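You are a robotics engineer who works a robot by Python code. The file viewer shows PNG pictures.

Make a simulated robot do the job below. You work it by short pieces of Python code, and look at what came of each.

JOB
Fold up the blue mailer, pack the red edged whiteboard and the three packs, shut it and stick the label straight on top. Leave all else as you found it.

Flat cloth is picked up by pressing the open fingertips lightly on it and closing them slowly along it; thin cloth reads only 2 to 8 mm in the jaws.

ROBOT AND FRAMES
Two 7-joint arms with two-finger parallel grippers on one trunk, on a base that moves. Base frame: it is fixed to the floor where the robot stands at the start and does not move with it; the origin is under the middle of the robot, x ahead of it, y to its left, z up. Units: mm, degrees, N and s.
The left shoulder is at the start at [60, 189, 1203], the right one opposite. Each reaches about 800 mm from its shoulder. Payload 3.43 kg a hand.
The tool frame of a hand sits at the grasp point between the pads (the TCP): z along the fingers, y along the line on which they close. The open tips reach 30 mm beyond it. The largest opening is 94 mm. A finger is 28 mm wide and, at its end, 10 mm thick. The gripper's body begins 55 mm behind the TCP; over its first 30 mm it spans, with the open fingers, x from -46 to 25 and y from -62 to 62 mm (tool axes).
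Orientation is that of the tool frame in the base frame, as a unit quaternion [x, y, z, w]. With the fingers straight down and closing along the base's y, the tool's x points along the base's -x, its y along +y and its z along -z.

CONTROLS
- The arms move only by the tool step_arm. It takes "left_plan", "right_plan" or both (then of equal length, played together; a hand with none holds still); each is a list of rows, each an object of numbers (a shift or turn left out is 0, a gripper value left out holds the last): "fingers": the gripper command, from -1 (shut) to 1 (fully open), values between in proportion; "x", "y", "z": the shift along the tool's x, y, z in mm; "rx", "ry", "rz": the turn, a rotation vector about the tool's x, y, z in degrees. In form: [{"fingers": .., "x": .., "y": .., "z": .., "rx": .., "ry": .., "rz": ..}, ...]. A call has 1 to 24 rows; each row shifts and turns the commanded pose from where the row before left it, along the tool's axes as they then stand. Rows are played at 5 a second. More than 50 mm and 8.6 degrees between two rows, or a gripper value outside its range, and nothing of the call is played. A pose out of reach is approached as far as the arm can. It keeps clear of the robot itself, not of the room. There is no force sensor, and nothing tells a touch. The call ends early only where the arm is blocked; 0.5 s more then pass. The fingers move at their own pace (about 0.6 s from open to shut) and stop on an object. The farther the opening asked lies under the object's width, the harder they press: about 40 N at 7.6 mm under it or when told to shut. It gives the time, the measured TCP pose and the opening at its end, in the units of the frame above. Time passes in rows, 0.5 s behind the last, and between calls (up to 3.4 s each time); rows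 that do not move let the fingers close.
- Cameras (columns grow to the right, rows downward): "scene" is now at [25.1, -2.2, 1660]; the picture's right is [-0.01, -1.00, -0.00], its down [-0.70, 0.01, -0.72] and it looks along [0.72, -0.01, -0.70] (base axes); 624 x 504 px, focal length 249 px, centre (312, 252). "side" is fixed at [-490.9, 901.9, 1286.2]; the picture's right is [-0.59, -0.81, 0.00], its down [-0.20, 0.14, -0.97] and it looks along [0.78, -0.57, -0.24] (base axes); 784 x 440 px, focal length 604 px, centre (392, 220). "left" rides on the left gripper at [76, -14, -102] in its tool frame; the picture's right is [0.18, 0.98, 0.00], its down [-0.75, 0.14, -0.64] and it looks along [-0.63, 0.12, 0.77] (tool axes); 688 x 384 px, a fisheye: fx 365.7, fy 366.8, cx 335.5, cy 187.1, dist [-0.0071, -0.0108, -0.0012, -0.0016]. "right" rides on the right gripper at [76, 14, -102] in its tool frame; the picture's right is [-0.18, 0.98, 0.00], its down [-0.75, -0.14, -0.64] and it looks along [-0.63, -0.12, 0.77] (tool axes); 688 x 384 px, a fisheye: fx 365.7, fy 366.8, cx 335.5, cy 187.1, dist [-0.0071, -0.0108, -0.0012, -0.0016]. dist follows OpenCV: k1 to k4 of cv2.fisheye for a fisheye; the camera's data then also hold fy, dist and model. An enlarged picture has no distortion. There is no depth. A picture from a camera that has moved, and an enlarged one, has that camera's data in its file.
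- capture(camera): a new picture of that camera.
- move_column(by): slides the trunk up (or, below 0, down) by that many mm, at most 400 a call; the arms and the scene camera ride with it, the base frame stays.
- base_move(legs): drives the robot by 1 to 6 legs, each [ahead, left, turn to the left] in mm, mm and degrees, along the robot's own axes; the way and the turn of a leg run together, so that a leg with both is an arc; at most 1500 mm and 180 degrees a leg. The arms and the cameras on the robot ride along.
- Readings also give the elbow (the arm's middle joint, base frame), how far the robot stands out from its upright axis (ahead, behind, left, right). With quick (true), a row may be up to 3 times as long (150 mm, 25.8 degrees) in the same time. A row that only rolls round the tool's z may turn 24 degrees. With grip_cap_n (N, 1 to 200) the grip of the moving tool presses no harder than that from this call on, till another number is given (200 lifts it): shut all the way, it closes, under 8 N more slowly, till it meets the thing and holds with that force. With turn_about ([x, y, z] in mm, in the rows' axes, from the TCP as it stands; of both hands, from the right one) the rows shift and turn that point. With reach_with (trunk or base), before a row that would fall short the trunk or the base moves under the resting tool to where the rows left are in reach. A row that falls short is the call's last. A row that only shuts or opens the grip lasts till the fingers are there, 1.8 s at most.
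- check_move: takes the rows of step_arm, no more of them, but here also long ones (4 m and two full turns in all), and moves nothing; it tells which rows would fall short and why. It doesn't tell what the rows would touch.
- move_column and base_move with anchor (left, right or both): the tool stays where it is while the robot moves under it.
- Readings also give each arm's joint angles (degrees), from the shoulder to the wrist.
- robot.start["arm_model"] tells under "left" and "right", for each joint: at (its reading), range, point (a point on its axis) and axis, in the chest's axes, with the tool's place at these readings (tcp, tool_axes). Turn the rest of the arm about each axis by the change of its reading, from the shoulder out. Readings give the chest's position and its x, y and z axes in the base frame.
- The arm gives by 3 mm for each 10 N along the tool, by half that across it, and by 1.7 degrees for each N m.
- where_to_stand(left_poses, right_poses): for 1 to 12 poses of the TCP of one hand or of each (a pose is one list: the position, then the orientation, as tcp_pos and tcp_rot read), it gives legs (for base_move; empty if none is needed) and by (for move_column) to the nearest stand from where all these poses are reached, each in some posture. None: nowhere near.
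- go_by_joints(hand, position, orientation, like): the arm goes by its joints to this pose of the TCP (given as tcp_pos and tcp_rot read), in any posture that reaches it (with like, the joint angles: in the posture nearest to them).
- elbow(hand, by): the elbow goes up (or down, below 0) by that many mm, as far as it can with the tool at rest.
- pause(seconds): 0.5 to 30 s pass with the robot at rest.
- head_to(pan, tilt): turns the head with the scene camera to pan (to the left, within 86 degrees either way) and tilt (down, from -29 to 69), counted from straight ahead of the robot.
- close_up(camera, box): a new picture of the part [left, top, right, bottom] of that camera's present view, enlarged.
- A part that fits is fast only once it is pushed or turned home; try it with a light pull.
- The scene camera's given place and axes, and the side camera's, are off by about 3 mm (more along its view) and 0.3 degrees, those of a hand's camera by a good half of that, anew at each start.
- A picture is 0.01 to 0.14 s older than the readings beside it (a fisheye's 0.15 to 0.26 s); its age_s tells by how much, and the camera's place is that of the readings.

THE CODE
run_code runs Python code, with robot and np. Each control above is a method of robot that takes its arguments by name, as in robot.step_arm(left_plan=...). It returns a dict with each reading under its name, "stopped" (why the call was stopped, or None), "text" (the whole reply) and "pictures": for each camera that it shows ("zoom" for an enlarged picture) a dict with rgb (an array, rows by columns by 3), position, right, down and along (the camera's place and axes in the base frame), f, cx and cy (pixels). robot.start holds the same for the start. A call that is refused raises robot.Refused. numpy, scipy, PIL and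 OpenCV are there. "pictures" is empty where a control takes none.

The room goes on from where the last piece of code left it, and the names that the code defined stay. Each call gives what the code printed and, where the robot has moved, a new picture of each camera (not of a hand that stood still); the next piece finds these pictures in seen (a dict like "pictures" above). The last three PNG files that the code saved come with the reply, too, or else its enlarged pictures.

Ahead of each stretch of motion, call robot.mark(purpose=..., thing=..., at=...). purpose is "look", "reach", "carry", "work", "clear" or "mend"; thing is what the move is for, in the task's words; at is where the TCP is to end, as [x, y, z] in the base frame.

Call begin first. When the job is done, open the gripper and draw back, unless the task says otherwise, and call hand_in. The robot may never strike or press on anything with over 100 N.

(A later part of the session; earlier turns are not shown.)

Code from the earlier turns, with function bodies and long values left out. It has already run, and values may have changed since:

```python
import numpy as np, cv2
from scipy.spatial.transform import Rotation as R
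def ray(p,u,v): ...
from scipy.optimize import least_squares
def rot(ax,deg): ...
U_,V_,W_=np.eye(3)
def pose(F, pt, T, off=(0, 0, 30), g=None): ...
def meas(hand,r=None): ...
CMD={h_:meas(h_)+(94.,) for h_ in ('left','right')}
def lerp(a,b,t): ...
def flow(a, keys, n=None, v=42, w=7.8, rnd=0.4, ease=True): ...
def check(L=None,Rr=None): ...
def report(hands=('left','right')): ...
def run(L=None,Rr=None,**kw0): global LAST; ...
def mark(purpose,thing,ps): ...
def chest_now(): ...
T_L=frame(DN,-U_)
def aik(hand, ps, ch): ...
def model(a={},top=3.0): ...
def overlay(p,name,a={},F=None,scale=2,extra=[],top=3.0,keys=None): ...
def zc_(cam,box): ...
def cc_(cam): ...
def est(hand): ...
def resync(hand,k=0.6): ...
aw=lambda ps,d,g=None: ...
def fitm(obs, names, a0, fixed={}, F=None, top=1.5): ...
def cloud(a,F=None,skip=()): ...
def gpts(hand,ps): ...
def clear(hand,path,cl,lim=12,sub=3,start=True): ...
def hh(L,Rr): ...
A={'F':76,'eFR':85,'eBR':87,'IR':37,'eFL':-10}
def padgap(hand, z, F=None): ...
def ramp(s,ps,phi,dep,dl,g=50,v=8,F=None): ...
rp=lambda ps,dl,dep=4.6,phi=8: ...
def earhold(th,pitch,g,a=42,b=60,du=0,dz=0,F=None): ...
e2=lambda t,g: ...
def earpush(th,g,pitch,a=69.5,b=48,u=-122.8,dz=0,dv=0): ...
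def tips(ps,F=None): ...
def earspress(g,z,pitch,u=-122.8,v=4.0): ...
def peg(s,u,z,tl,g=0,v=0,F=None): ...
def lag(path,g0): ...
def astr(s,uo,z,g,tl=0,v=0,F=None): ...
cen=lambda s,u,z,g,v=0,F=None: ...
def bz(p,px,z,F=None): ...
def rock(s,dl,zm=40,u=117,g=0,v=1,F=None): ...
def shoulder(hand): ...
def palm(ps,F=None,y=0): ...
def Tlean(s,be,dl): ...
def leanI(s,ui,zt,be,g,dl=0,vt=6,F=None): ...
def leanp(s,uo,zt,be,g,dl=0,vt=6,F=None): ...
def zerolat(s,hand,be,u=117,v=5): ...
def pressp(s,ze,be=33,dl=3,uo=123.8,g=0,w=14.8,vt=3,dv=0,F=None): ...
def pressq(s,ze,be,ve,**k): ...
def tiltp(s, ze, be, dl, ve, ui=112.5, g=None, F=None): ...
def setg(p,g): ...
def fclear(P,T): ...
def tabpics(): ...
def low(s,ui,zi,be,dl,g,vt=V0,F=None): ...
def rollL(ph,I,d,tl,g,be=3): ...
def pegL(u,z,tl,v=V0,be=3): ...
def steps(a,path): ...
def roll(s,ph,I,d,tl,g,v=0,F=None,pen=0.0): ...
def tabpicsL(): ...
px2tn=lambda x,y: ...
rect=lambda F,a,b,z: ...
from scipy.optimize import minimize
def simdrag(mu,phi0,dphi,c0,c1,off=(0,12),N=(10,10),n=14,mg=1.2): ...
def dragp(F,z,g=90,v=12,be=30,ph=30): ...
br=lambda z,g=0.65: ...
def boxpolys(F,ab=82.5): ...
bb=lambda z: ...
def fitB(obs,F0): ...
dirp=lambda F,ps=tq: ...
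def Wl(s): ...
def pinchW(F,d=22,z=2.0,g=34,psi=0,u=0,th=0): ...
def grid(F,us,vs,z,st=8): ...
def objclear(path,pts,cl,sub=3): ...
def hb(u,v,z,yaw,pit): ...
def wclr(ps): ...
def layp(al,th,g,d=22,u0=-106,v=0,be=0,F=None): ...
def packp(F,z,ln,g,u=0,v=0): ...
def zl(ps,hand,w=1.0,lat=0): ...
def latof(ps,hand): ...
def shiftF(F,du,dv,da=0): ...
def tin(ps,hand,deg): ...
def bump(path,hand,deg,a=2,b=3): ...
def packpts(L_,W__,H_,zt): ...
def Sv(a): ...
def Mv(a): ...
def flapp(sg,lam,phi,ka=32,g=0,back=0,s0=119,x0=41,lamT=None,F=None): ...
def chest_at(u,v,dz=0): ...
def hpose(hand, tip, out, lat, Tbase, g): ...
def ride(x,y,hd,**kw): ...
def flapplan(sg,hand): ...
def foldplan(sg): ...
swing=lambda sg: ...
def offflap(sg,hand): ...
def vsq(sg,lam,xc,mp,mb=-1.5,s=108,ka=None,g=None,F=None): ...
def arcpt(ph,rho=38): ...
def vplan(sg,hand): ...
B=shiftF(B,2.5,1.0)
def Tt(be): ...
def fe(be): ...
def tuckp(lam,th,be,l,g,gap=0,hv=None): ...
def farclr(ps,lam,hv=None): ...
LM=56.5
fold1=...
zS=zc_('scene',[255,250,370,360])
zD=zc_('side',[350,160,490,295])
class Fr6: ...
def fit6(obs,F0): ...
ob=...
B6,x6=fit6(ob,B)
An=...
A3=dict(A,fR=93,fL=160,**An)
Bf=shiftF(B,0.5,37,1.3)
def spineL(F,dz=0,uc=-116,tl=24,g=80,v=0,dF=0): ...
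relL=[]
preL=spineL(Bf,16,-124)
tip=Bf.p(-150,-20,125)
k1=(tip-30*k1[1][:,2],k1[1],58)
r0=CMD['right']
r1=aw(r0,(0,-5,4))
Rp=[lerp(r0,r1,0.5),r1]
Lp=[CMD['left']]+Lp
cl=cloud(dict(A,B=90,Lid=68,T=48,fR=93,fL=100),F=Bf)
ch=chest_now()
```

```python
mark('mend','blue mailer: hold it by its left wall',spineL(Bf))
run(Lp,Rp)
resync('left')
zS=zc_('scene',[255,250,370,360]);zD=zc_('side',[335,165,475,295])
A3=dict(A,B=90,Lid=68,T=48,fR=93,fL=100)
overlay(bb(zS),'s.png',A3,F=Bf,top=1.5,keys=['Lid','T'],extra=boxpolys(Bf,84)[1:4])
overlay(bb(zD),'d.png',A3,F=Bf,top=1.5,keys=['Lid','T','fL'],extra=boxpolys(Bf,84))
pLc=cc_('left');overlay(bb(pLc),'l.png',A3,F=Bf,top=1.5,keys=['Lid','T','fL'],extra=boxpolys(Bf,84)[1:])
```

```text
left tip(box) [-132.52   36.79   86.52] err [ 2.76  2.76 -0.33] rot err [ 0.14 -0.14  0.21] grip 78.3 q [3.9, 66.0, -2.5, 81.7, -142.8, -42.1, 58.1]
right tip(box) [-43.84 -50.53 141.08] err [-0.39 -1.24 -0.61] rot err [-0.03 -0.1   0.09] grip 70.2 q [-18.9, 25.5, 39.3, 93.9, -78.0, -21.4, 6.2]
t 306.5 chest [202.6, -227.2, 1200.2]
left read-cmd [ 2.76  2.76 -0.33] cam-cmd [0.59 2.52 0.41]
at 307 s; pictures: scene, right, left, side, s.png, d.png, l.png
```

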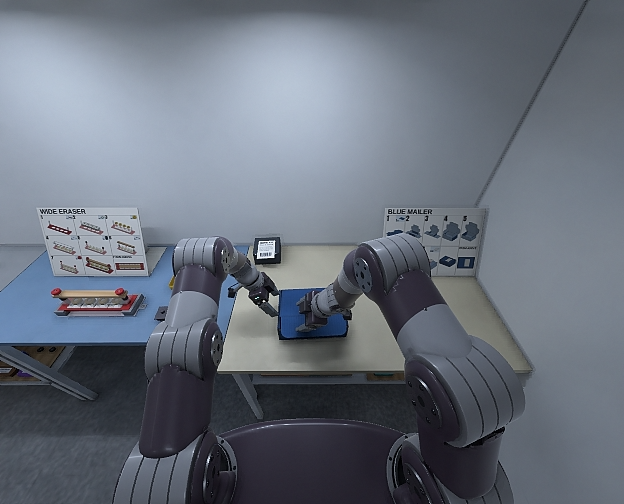

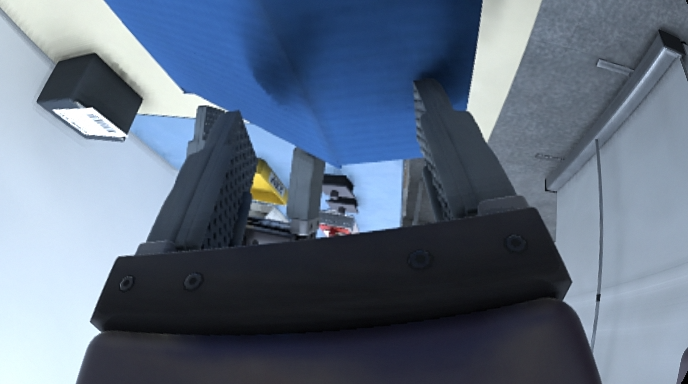

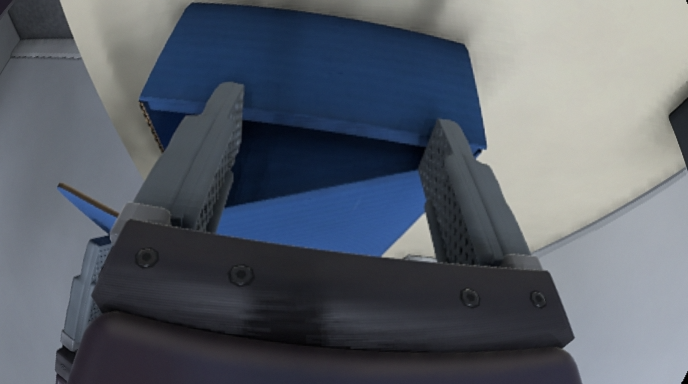

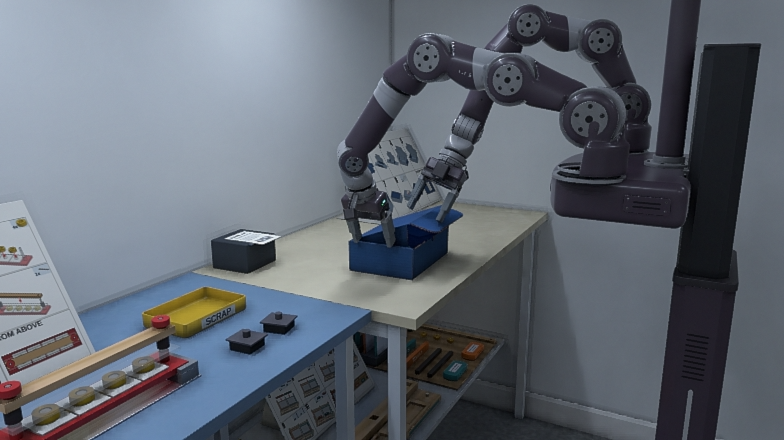

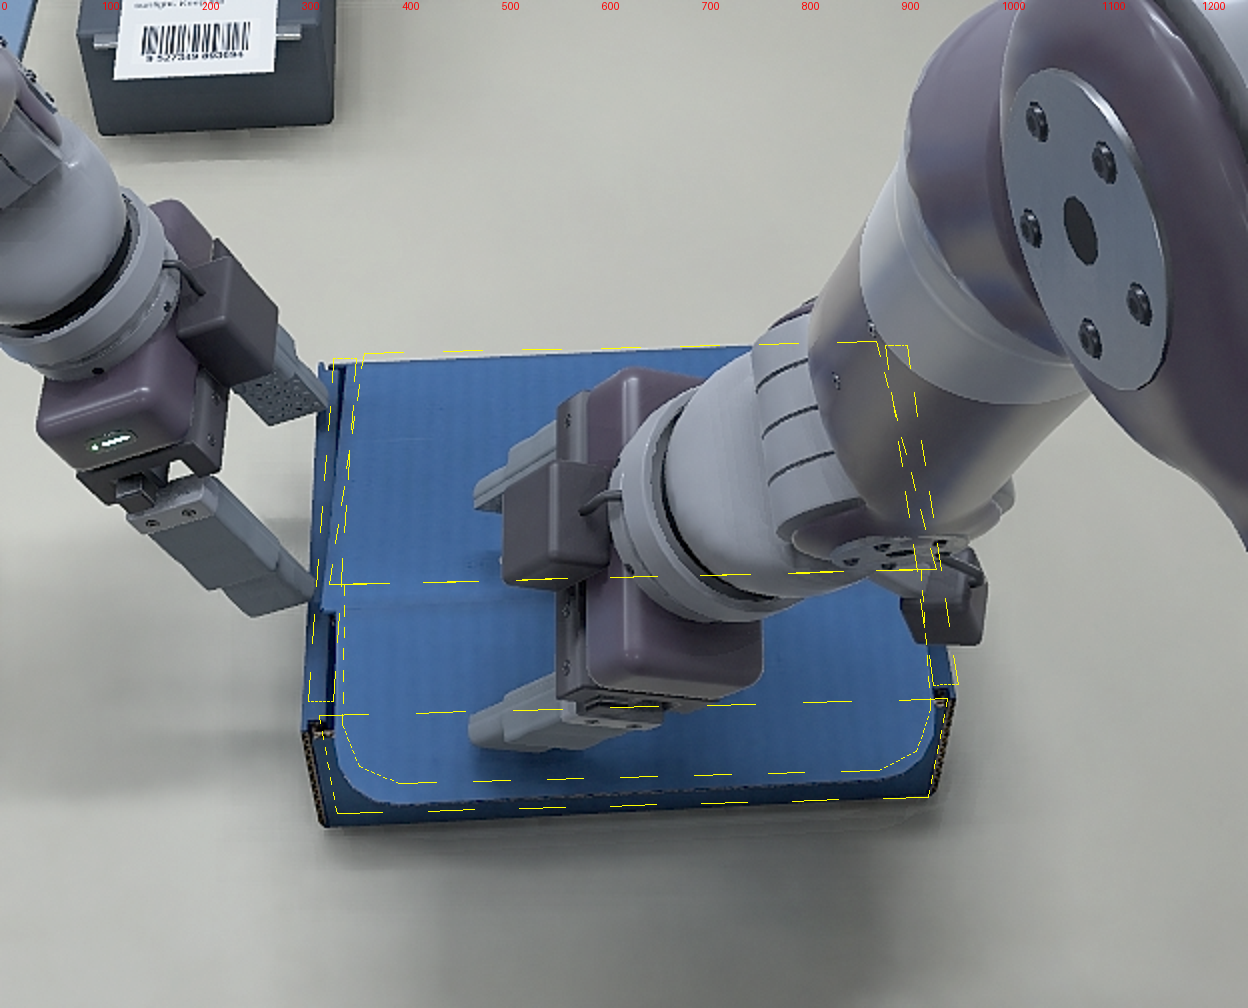

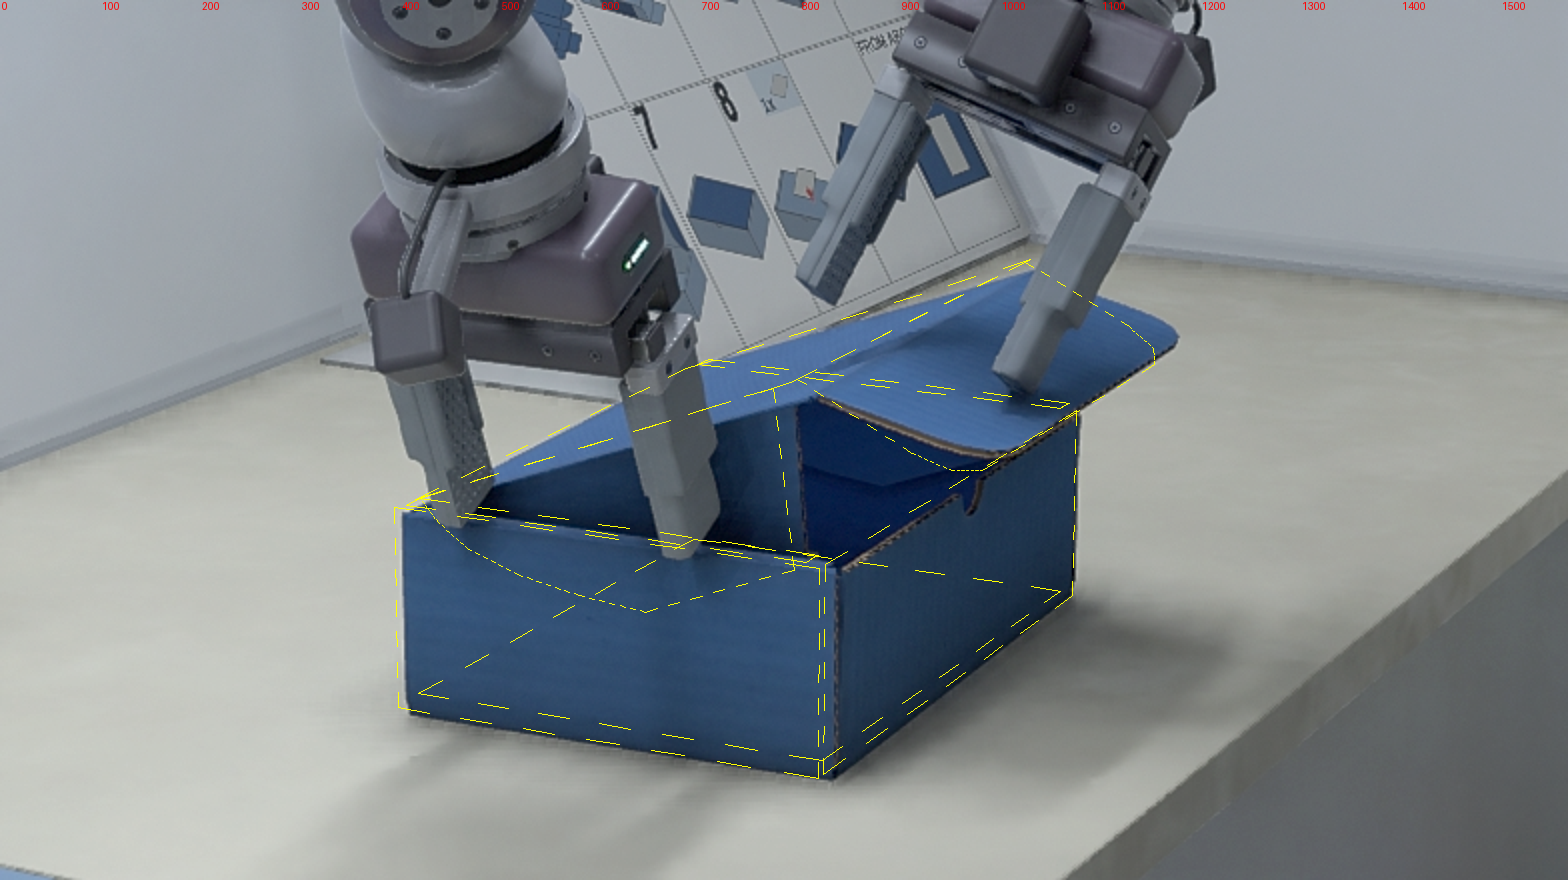

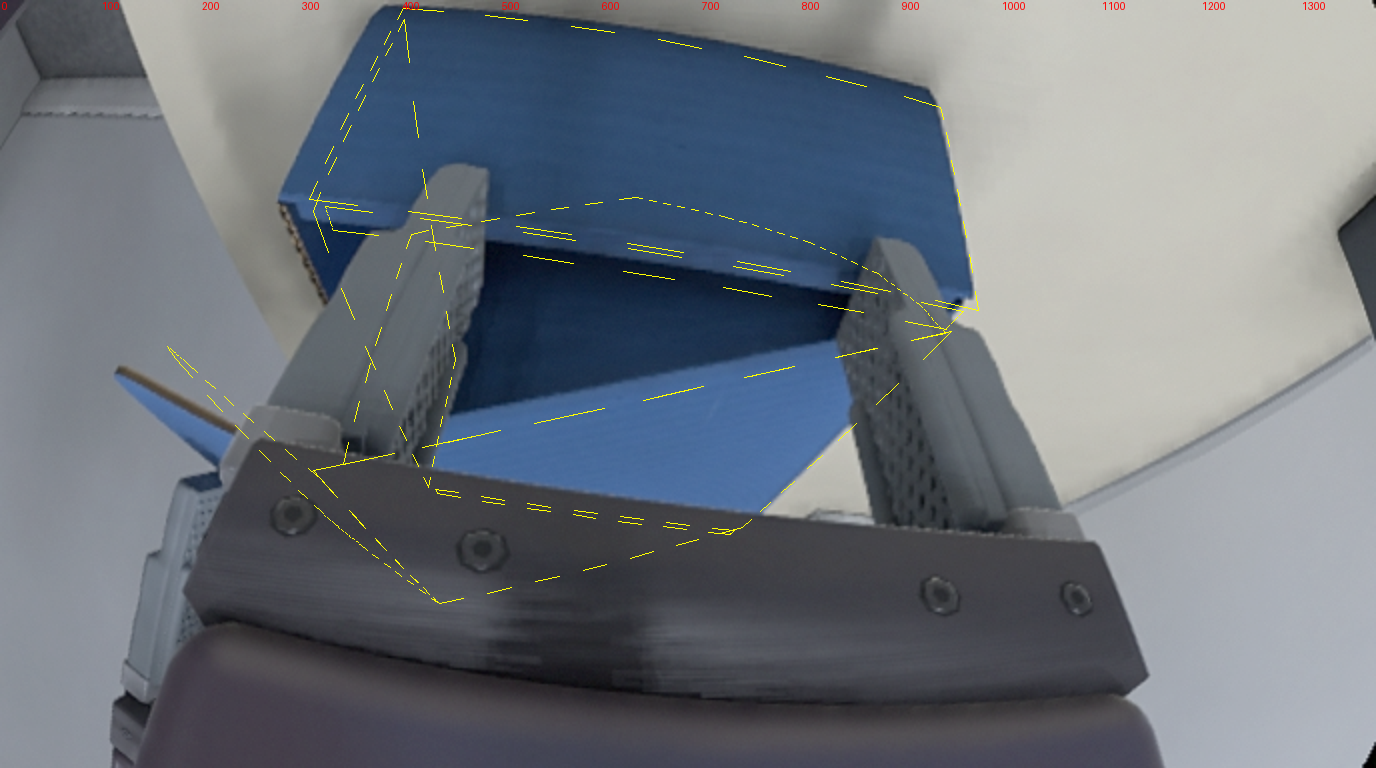

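```python
ob=[(zD,(409,715),(-121.5,85,0.5)),(zD,(404,514),(-122,85,76.5)),(zD,(838,570),(-122,-85,76.5)),(zD,(836,780),(-121.5,-85,0.5)),(zD,(1080,414),(121,-85,76.5)),(zD,(1074,594),(120,-84.5,0.5)),
    (zS,(321,365),(-121,85,76.5)),(zS,(302,731),(-122,-85,76.5)),(zS,(324,826),(-120,-84.5,0.5)),(zS,(956,692),(122,-85,76.5)),(zS,(932,797),(120,-84.5,0.5)),
    (pLc,(386,6),(-121.5,-85,0.5)),(pLc,(931,88),(-121.5,85,0.5)),(pLc,(279,202),(-122,-85,76.5)),(pLc,(972,297),(-122,85,76.5))]
fit6(ob,Bf);fitB(ob[:6],Bf);fitB(ob[6:11],Bf);fitB(ob[11:],Bf);B2=fitB(ob,Bf)
An=fitm([(zS,(640,794),'T',(4,5)),(zS,(420,605),'Lid',(2,3)),(zD,(900,427),'T',(0,7)),(zD,(1120,302),'T',(1,2)),(zD,(1130,378),'T',(4,5)),(zD,(560,462),'Lid',(0,3)),(zD,(818,396),'Lid',3),(zS,(323,611),'Lid',3),(zD,(801,480),'fL',(6,7)),(zD,(884,486),'fR',5)],['B','Lid','T','fL','fR'],[90,70,35,100,93],F=B2)
A3=dict(A,**An)
overlay(bb(zD),'d.png',A3,F=B2,top=1.5,keys=['Lid','T','fL','fR'],extra=boxpolys(B2,84))
overlay(bb(pLc),'l.png',A3,F=B2,top=1.5,keys=['Lid','T','fL'],extra=boxpolys(B2,84)[1:])
P_,T_=est('right')[0],meas('right')[1];Pn=B2.inv(P_+T_@np.array([13,35.1,30]));print('Pn',Pn,'cmd',B2.inv(CMD['right'][0]+CMD['right'][1]@np.array([13,35,30])))
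print('left corner',B2.inv(est('left')[0]+meas('left')[1]@np.array([-13,0,30])),B2.inv(CMD['left'][0]+CMD['left'][1]@np.array([-13,0,30])))
```

```text
[-4.1 -3.5 -0.2 -0.3  0.3  1.7] [0.9 0.8 0.7 0.5 1.7 1.  0.5 0.4 0.9 2.2 0.7 1.8 0.9 1.5 1.3]
[-4.13 -4.38  0.  ] 1.5703967212617698 [0.4 0.2 0.8 0.5 1.7 0.2]
[-4.06 -2.74  0.  ] 1.7049578405168664 [0.6 0.2 0.9 1.6 1.5]
[-3.77 -2.13  0.  ] 2.0871717546430824 [1.  0.5 2.2 1.3]
[-3.74 -3.36  0.  ] 1.6482908074204057 [1.  0.7 0.9 0.4 2.  0.8 0.4 0.7 1.3 2.2 0.8 1.2 1.1 2.2 1.4]
{'B': np.float64(91.9), 'Lid': np.float64(66.9), 'T': np.float64(38.0), 'fL': np.float64(93.8), 'fR': np.float64(92.1)} [ 0.3  1.2  1.4 -1.7 -0.4 -2.9 -1.9 -1.4  0.4  0.6  0.  -0.7 -1.3]
Pn [ -34.89 -113.85  124.72] cmd [ -34.67 -112.58  125.09]
left corner [-118.25    9.51   92.21] [-119.      8.41   92.16]
at 307 s; pictures: d.png, l.png
```

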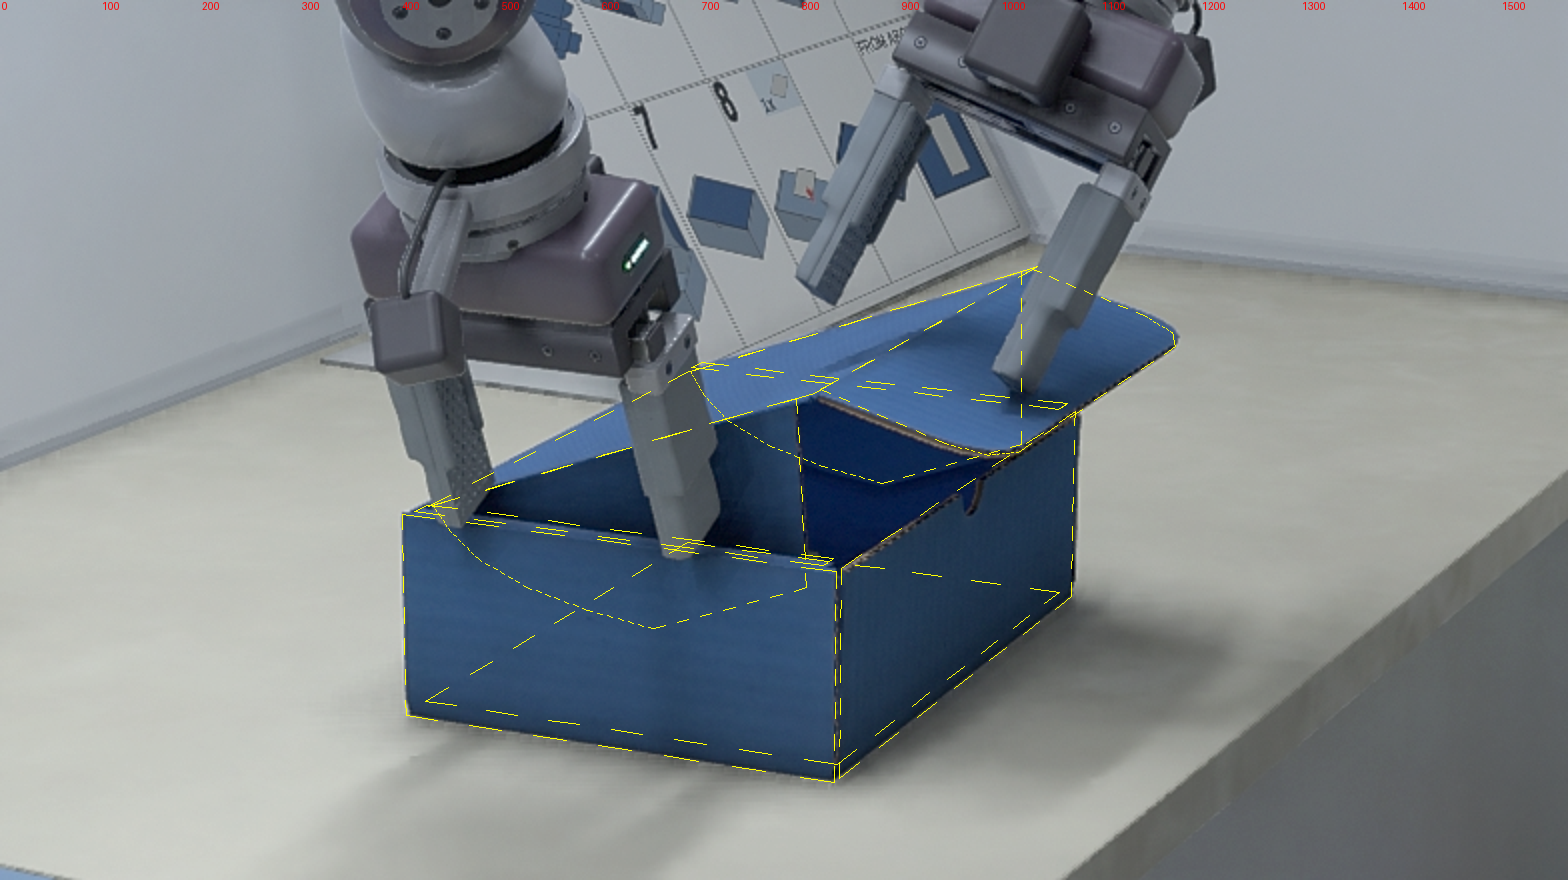

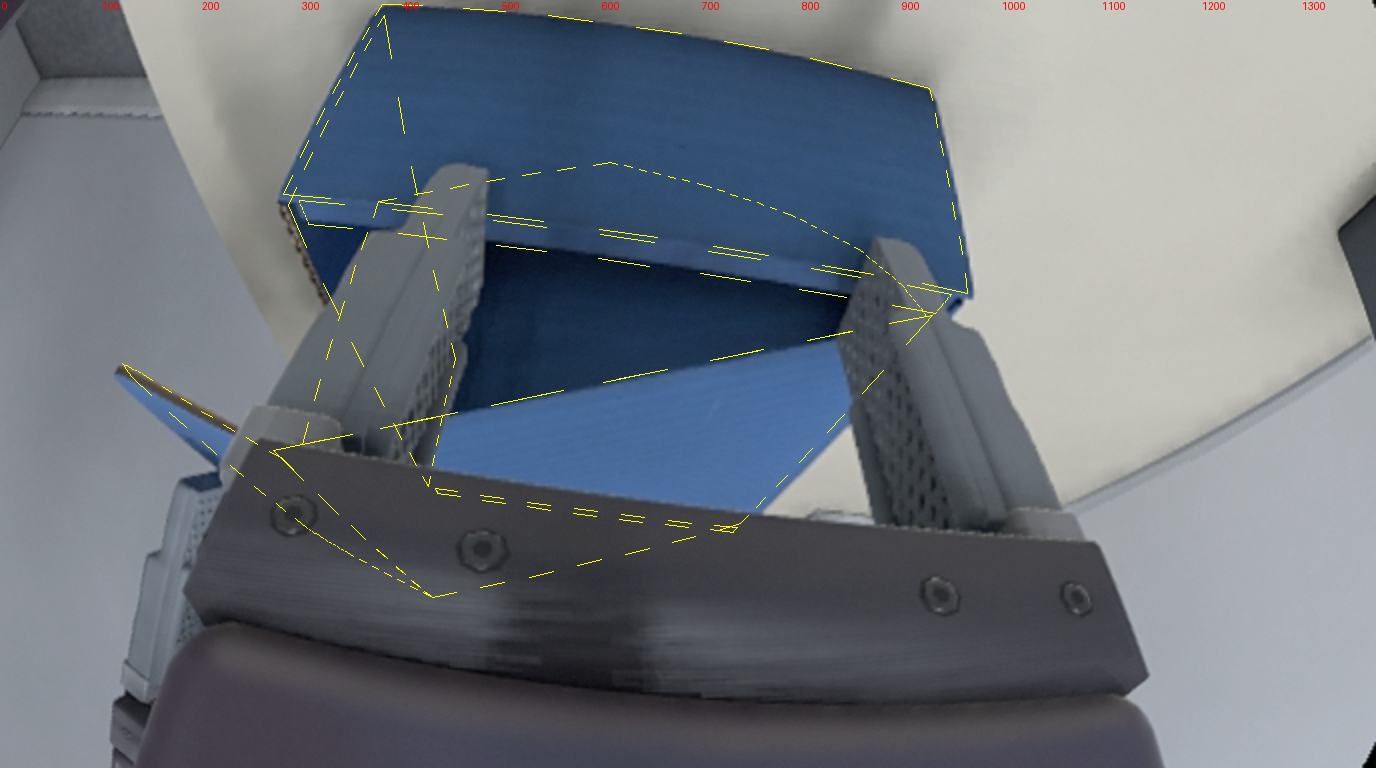

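```python
import inspect
B=B2
from PIL import Image
p=robot.capture(camera='scene')['pictures']['scene'];Image.fromarray(p['rgb']).resize((1248,1008)).save('s.png')
p=robot.close_up(camera='side',box=[335,165,475,295])['pictures']['zoom'];Image.fromarray(p['rgb']).save('z1.png')
p=robot.close_up(camera='scene',box=[255,250,370,360])['pictures']['zoom'];Image.fromarray(p['rgb']).save('z2.png')
```

```text
at 307 s; pictures: s.png, z1.png, z2.png
```

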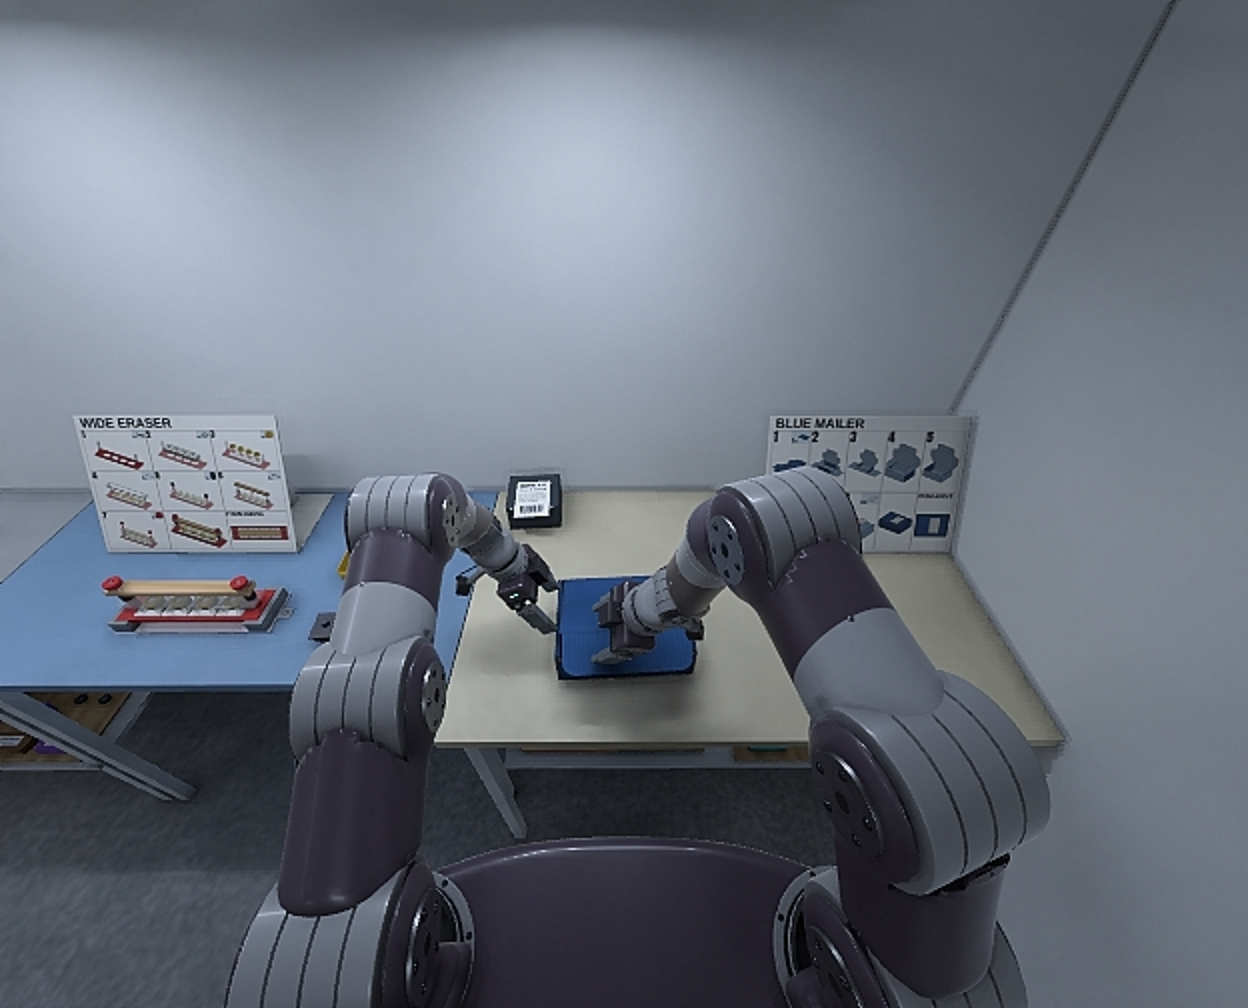

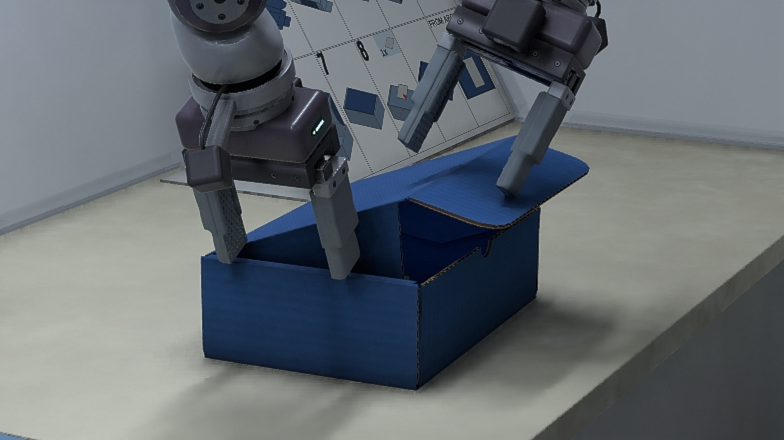

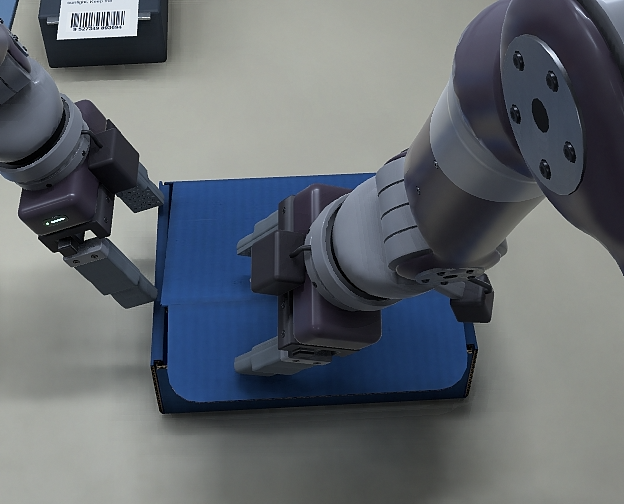

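```python
report()
print(CMD['right'][2],CMD['left'][2])
print(B.M.T@CMD['right'][1]);print(Tt(18));print(B.M.T@CMD['left'][1]); print(T_L)
```

```text
left tip(box) [-129.01    9.89   86.52] err [ 1.81  1.08 -0.35] rot err [ 0.08 -0.09  0.13] grip 78.3 q [3.9, 66.0, -2.5, 81.7, -142.8, -42.1, 58.1]
right tip(box) [-44.95 -81.88 141.08] err [-0.46 -1.22 -0.61] rot err [-0.03 -0.1   0.09] grip 70.2 q [-18.9, 25.5, 39.3, 93.9, -78.0, -21.4, 6.2]
70 77.99999985837125
[[ 0.89 -0.05 -0.45]
 [ 0.1  -0.95  0.3 ]
 [-0.45 -0.31 -0.84]]
[[ 0.88  0.   -0.47]
 [ 0.15 -0.95  0.27]
 [-0.45 -0.31 -0.84]]
[[-0.91  0.03  0.41]
 [ 0.03  1.   -0.01]
 [-0.41  0.   -0.91]]
[[-1.  0. -0.]
 [ 0.  1. -0.]
 [ 0. -0. -1.]]
at 307 s; pictures: none, as the robot has not moved
```

```python
c0=CMD['right']
def pn(ps): return B.inv(ps[0]+ps[1]@np.array([13,ps[2]/2,30]))
print(pn(c0))
for l in (42,43,44):
    s=least_squares(lambda x:(pn(tuckp(x[0],x[1],18,l,70))-pn(c0))[1:],[68,38]);print(l,s.x)
UT=-34.7
tab=[(68.8,42,18,43,81.5),(69,50,18,43,82),(68.6,58,18,43,82.5),(67.2,66,18,42.6,83),(65.5,74,18,42.3,83.5),(63.8,82,18,42,84),(62.2,90,18,41.7,84.5),(61,97,18,41.4,85),(60.3,102,18,41.2,85),(60,105,18,41,85)]
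Rr=[tuckp(la,th,be,l,70,hv=hv) for la,th,be,l,hv in tab]
for r_,t_ in zip(Rr,tab): print(t_,pn(r_).round(1),farclr(r_,t_[0],t_[4]))
print(steps(c0,Rr))
Lh=spineL(B,0,uc=-116,tl=24,g=78,v=2,dF=30)
L=[lerp(CMD['left'],spineL(B,0,uc=-116,tl=24,g=78,v=2),0.6),spineL(B,0,uc=-116,tl=24,g=78,v=2,dF=8),spineL(B,0,uc=-116,tl=24,g=78,v=2,dF=24),Lh]
print(steps(CMD['left'],L))
Rr2=[c0]*3+Rr
check(L,Rr2);hh(L,Rr2)
```

```text
[ -34.67 -112.58  125.09]
42 [69.65 33.06]
43 [69.   35.49]
44 [68.4  37.69]
(68.8, 42, 18, 43, 81.5) [ -34.7 -110.9  120.7] (15.3, 141.1)
(69, 50, 18, 43, 82) [ -34.7 -108.   114.4] (10.8, 136.7)
(68.6, 58, 18, 43, 82.5) [ -34.7 -104.1  110.6] (7.5, 132.1)
(67.2, 66, 18, 42.6, 83) [-34.7 -98.6 110.7] (6.3, 127.7)
(65.5, 74, 18, 42.3, 83.5) [-34.7 -92.6 112.1] (6.1, 123.5)
(63.8, 82, 18, 42, 84) [-34.7 -86.2 113.9] (6.6, 119.1)
(62.2, 90, 18, 41.7, 84.5) [-34.7 -79.6 115.8] (7.8, 114.7)
(61, 97, 18, 41.4, 85) [-34.7 -73.6 117.3] (9.3, 110.8)
(60.3, 102, 18, 41.2, 85) [-34.7 -69.7 118.1] (10.6, 107.9)
(60, 105, 18, 41, 85) [-34.7 -67.4 118.5] (11.5, 106.2)
[(5, 2.9), (7, 0.0), (6, 0.0), (5, 0.0), (6, 0.0), (7, 0.0), (7, 0.0), (6, 0.0), (4, 0.0), (2, 0.0)]
[(9, 0.9), (8, 0.6), (5, 0.0), (2, 0.0)]
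CHECK: every row is in reach
hand-hand min 61 at 11
at 307 s; pictures: scene, side
```

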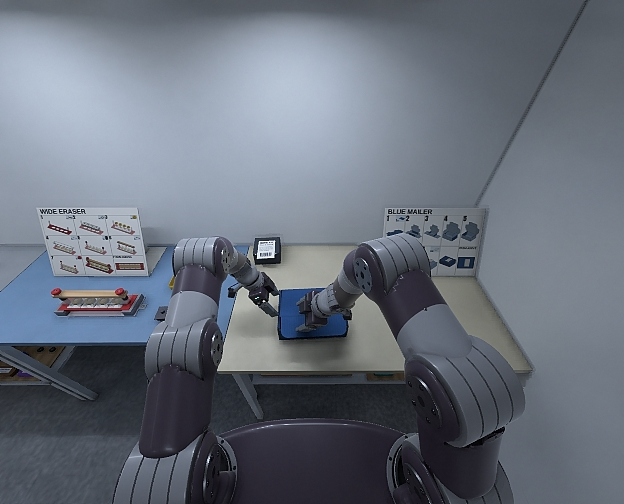

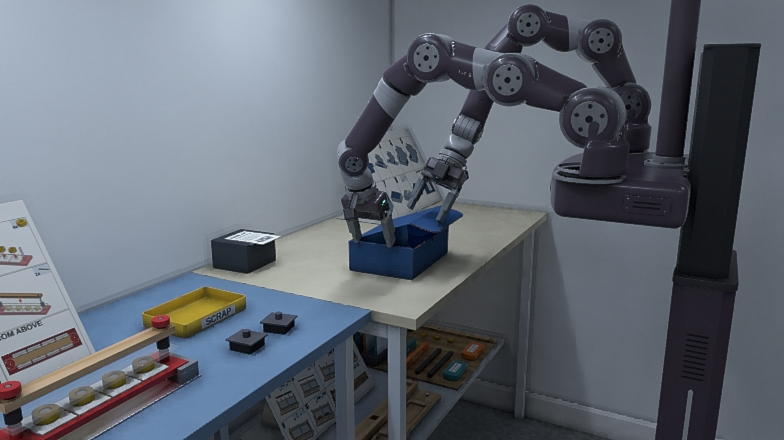

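```python
Rr=[]
for i,(la,th,be,l,hv) in enumerate(tab):
    p=tuckp(la,th,be,l,70,hv=hv);w=min(1,(i+1)/5)
    T=lerp(c0,p,w)[1];Pn=p[0]+p[1]@np.array([13,35,30]);Rr.append((Pn-T@np.array([13,35,30]),T,70))
RrAll=Rr
mark('work','blue mailer: hold the box and fold the lid\'s tuck',Rr[6])
run(L,[c0]*3+Rr[:7])
za=zc_('side',[335,165,475,295]);zb=zc_('scene',[255,250,370,360])
Aq=dict(A,B=89,Lid=62,T=90,fL=93,fR=92)
overlay(bb(za),'o1.png',Aq,F=B,top=1.5,keys=['B','Lid','T','F','SL','fL']);overlay(bb(zb),'o2.png',Aq,F=B,top=1.5,keys=['B','Lid','T','F','SL','SR'])
```

```text
left tip(box) [-126.93    3.22   74.35] err [-1.6   1.22  8.19] rot err [ 0.06 -0.7  -0.14] grip 78.0 q [3.8, 66.9, -1.5, 81.9, -140.0, -40.4, 56.4]
right tip(box) [-47.45 -50.62 132.42] err [-1.38 -2.34  0.12] rot err [-0.18 -0.26  0.04] grip 70.3 q [-17.1, 36.1, 29.5, 90.2, -90.4, -22.8, 14.9]
t 309.0 chest [201.5, -229.0, 1199.8]
at 309 s; pictures: scene, right, left, side, o1.png, o2.png
```

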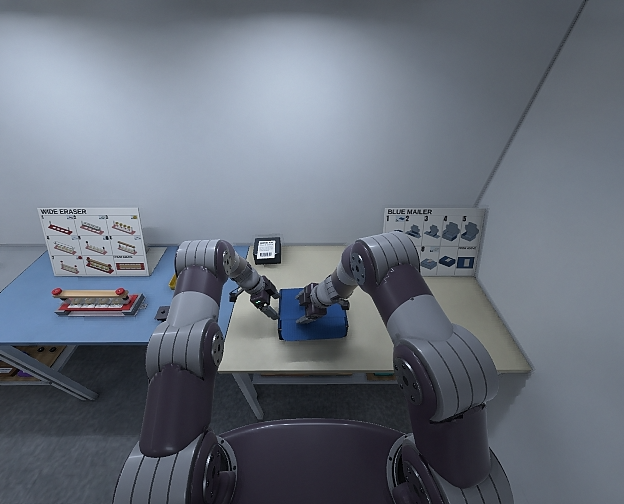

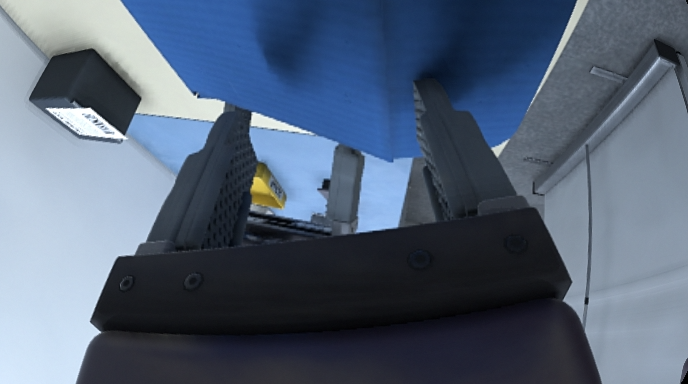

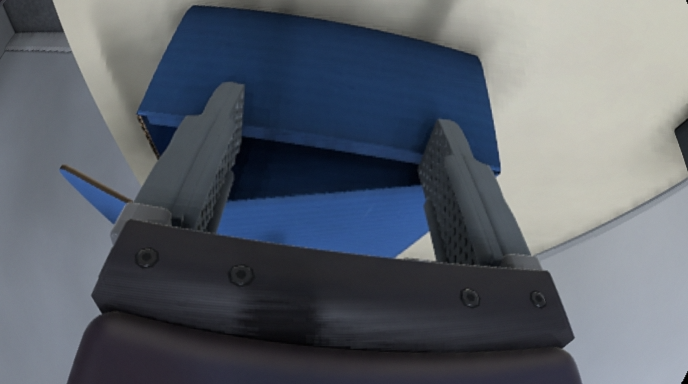

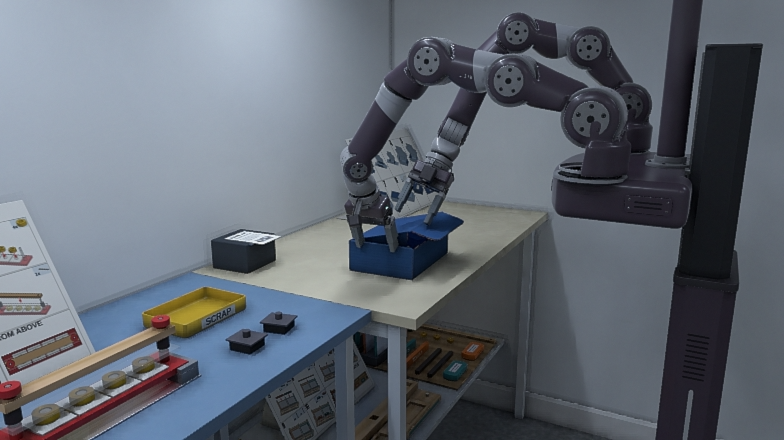

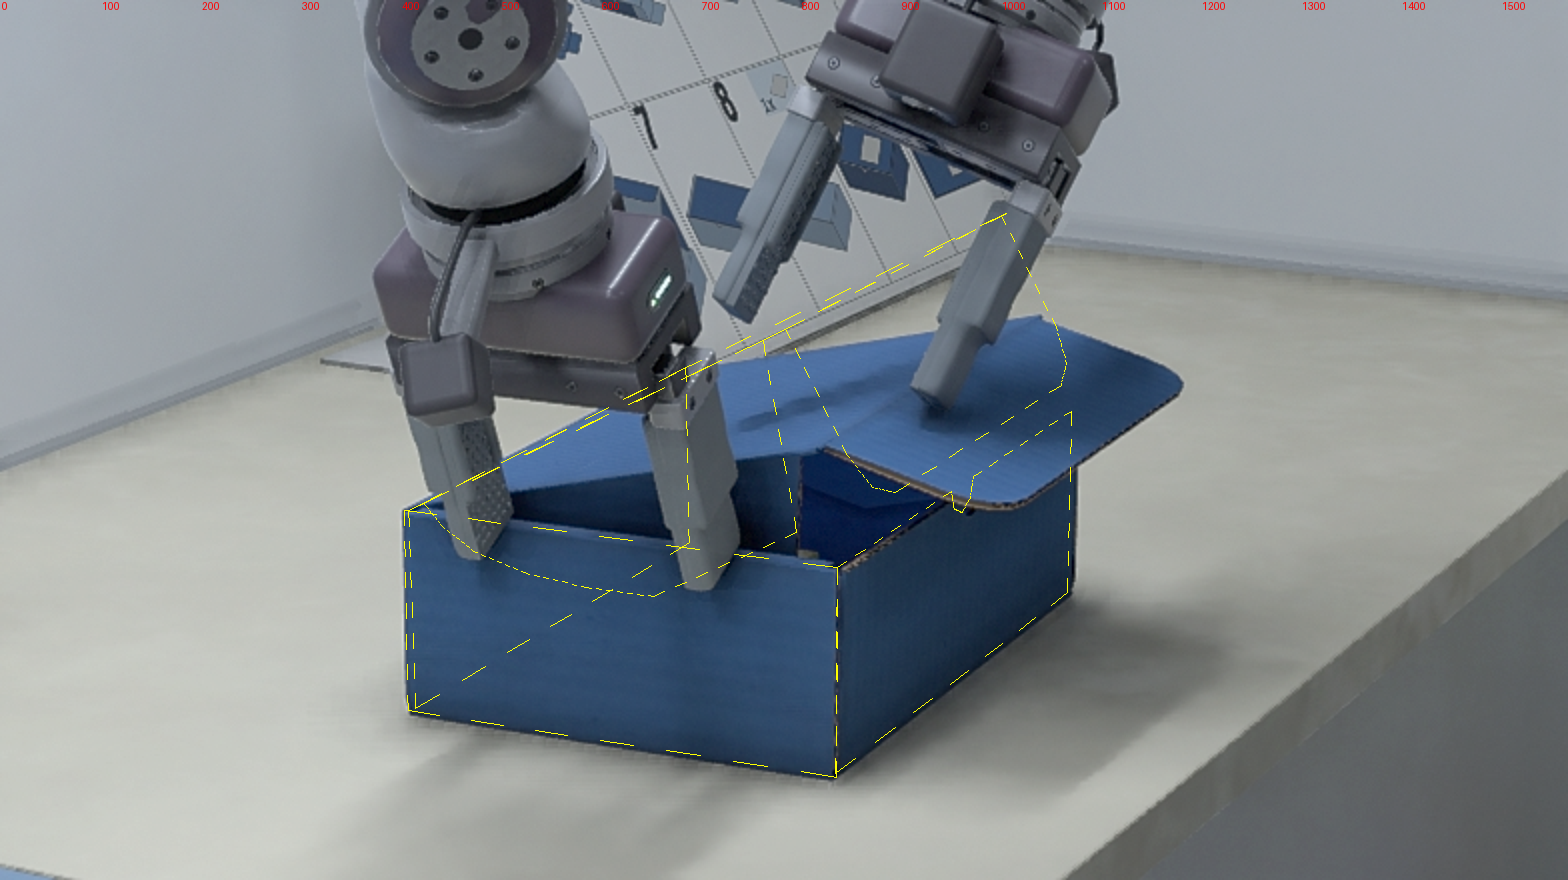

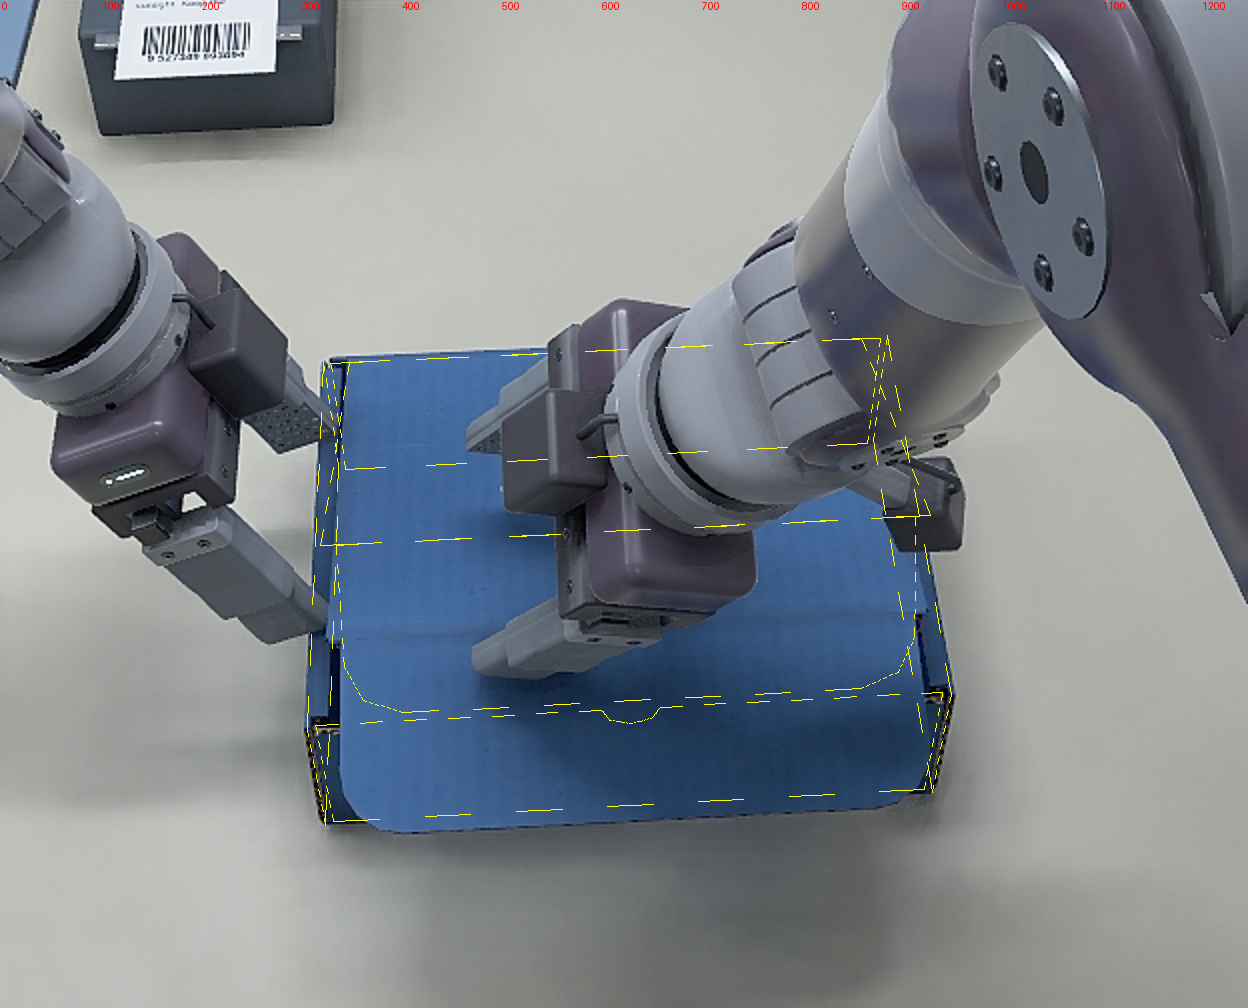

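```python
An=fitm([(za,(1040,317),'T',1),(za,(822,449),'T',0),(za,(1100,452),'T',(4,5)),(zb,(600,822),'T',(4,5)),(zb,(400,636),'T',(0,1)),(zb,(860,616),'T',(0,1)),(za,(570,487),'Lid',(0,3))],['B','Lid','T'],[91,74,25])
print(An['B']+An['Lid']-90, pn(CMD['right']))
def sim2(path,mu=0.5,muw=0.5,lrest=45,kl=0.5,kt=0.5,th0=26,lam0=76,hv0=82,hmax=88,fw=-85,verbose=True):
    # quasi-static: q=(hv,lam,th); path = fingertip centre points (v,z), radius 2
    S=lambda a:np.array([-np.sin(a),np.cos(a)]);M=lambda a:np.array([-np.cos(a),-np.sin(a)])
    q=np.array([hv0,np.radians(lam0),np.radians(th0)]);rest=np.radians(th0);anch={'f':None,'w':None};out=[]
    kc=6.;Fu=np.array([fw,76.5]);hanch=hv0
    def geo(q,P):
        C=np.array([q[0],76.4])+163*S(q[1]);a=q[1]+q[2];d=P-C;return d@S(a),d@M(a)
    for i in range(len(path)-1):
        for t in np.linspace(0,1,13)[1:]:
            P=path[i]+(path[i+1]-path[i])*t
            Nprev={'f':0,'w':0}
            for it in range(4):
                def E(x):
                    qq=x/np.array([1,160,60]);e=0.5*kl*1000*(qq[1]-np.radians(lrest))**2+0.5*kt*1000*(qq[2]-rest)**2
                    e+=0.5*5*(max(0,qq[0]-hmax)**2+max(0,80-qq[0])**2)+2*np.sqrt((qq[0]-hanch)**2+0.01)
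                    l,n=geo(qq,P);pen=n+3.5
                    if pen>0 and 0<l<70: e+=0.5*kc*pen**2
                    if anch['f'] is not None: e+=mu*NN['f']*np.sqrt((l-anch['f'])**2+0.003)
                    l,n=geo(qq,Fu);pen=1.5-n
                    if pen>0 and 0<l<68.5 and pen<8: e+=0.5*kc*pen**2
                    if anch['w'] is not None: e+=muw*NN['w']*np.sqrt((l-anch['w'])**2+0.003)
                    return e
                if i==0 and anch['f'] is None: NN={'f':0,'w':0};anch['f']=geo(q,P)[0];anch['w']=geo(q,Fu)[0]
                r=minimize(E,q*np.array([1,160,60]),method='Nelder-Mead',options=dict(xatol=2e-3,fatol=1e-4,initial_simplex=q*np.array([1,160,60])+np.vstack([np.zeros(3),0.4*np.eye(3)])))
                q=r.x/np.array([1,160,60])
                l,n=geo(q,P);lw,nw=geo(q,Fu)
                NN={'f':0.5*NN['f']+0.5*kc*max(0,n+3.5)*(0<l<70),'w':0.5*NN['w']+0.5*kc*max(0,1.5-nw)*(0<lw<68.5 and 1.5-nw<8)}
            anch['f']=l;anch['w']=lw;hanch=q[0];rest=max(rest,0.55*(q[2]-np.radians(9)))
        out.append((P[0],P[1],q[0],np.degrees(q[1]),np.degrees(q[2]),l,NN['f'],NN['w']))
    out=np.array(out)
    if verbose: print(np.array2string(out,precision=0,suppress_small=True,max_line_width=200))
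    return out
from scipy.optimize import minimize
def ctr(lam,th,l,hv=81.5):
    C=np.array([0,hv,76.4])+163*Sv(lam);return (C+l*Sv(lam+th)-3.5*Mv(lam+th))[1:]
old=[ctr(68.6,37,43.5)]+[ctr(la,th,l,hv) for la,th,be,l,hv in tab[:7]]
for mu,lr in((0.5,45),(0.7,45),(1,45),(1,55),(0.5,30)):
    o=sim2(old,mu=mu,lrest=lr,lam0=68.6,th0=26,verbose=False);print(mu,lr,o[-1].round(0),'max th',o[:,4].max().round())
```

```text
{'B': np.float64(88.2), 'Lid': np.float64(78.0), 'T': np.float64(29.9)} [-2.5  1.4  1.  -1.5 -0.3  0.9 -1.4  0.4  1.5]
76.20358331869767 [-34.7  -79.59 115.77]
0.5 45 [-82. 117.  88.  75.  29.  12.   2.   0.] max th 34.0
0.7 45 [-82. 117.  89.  75.  29.  13.   3.   0.] max th 36.0
1 45 [-82. 117.  90.  64.  78.  39.   9.   0.] max th 78.0
1 55 [-82. 117.  89.  75.  29.  13.   2.   0.] max th 34.0
0.5 30 [-82. 117.  89.  75.  31.  13.   4.   0.] max th 41.0
at 309 s; pictures: none, as the robot has not moved
```

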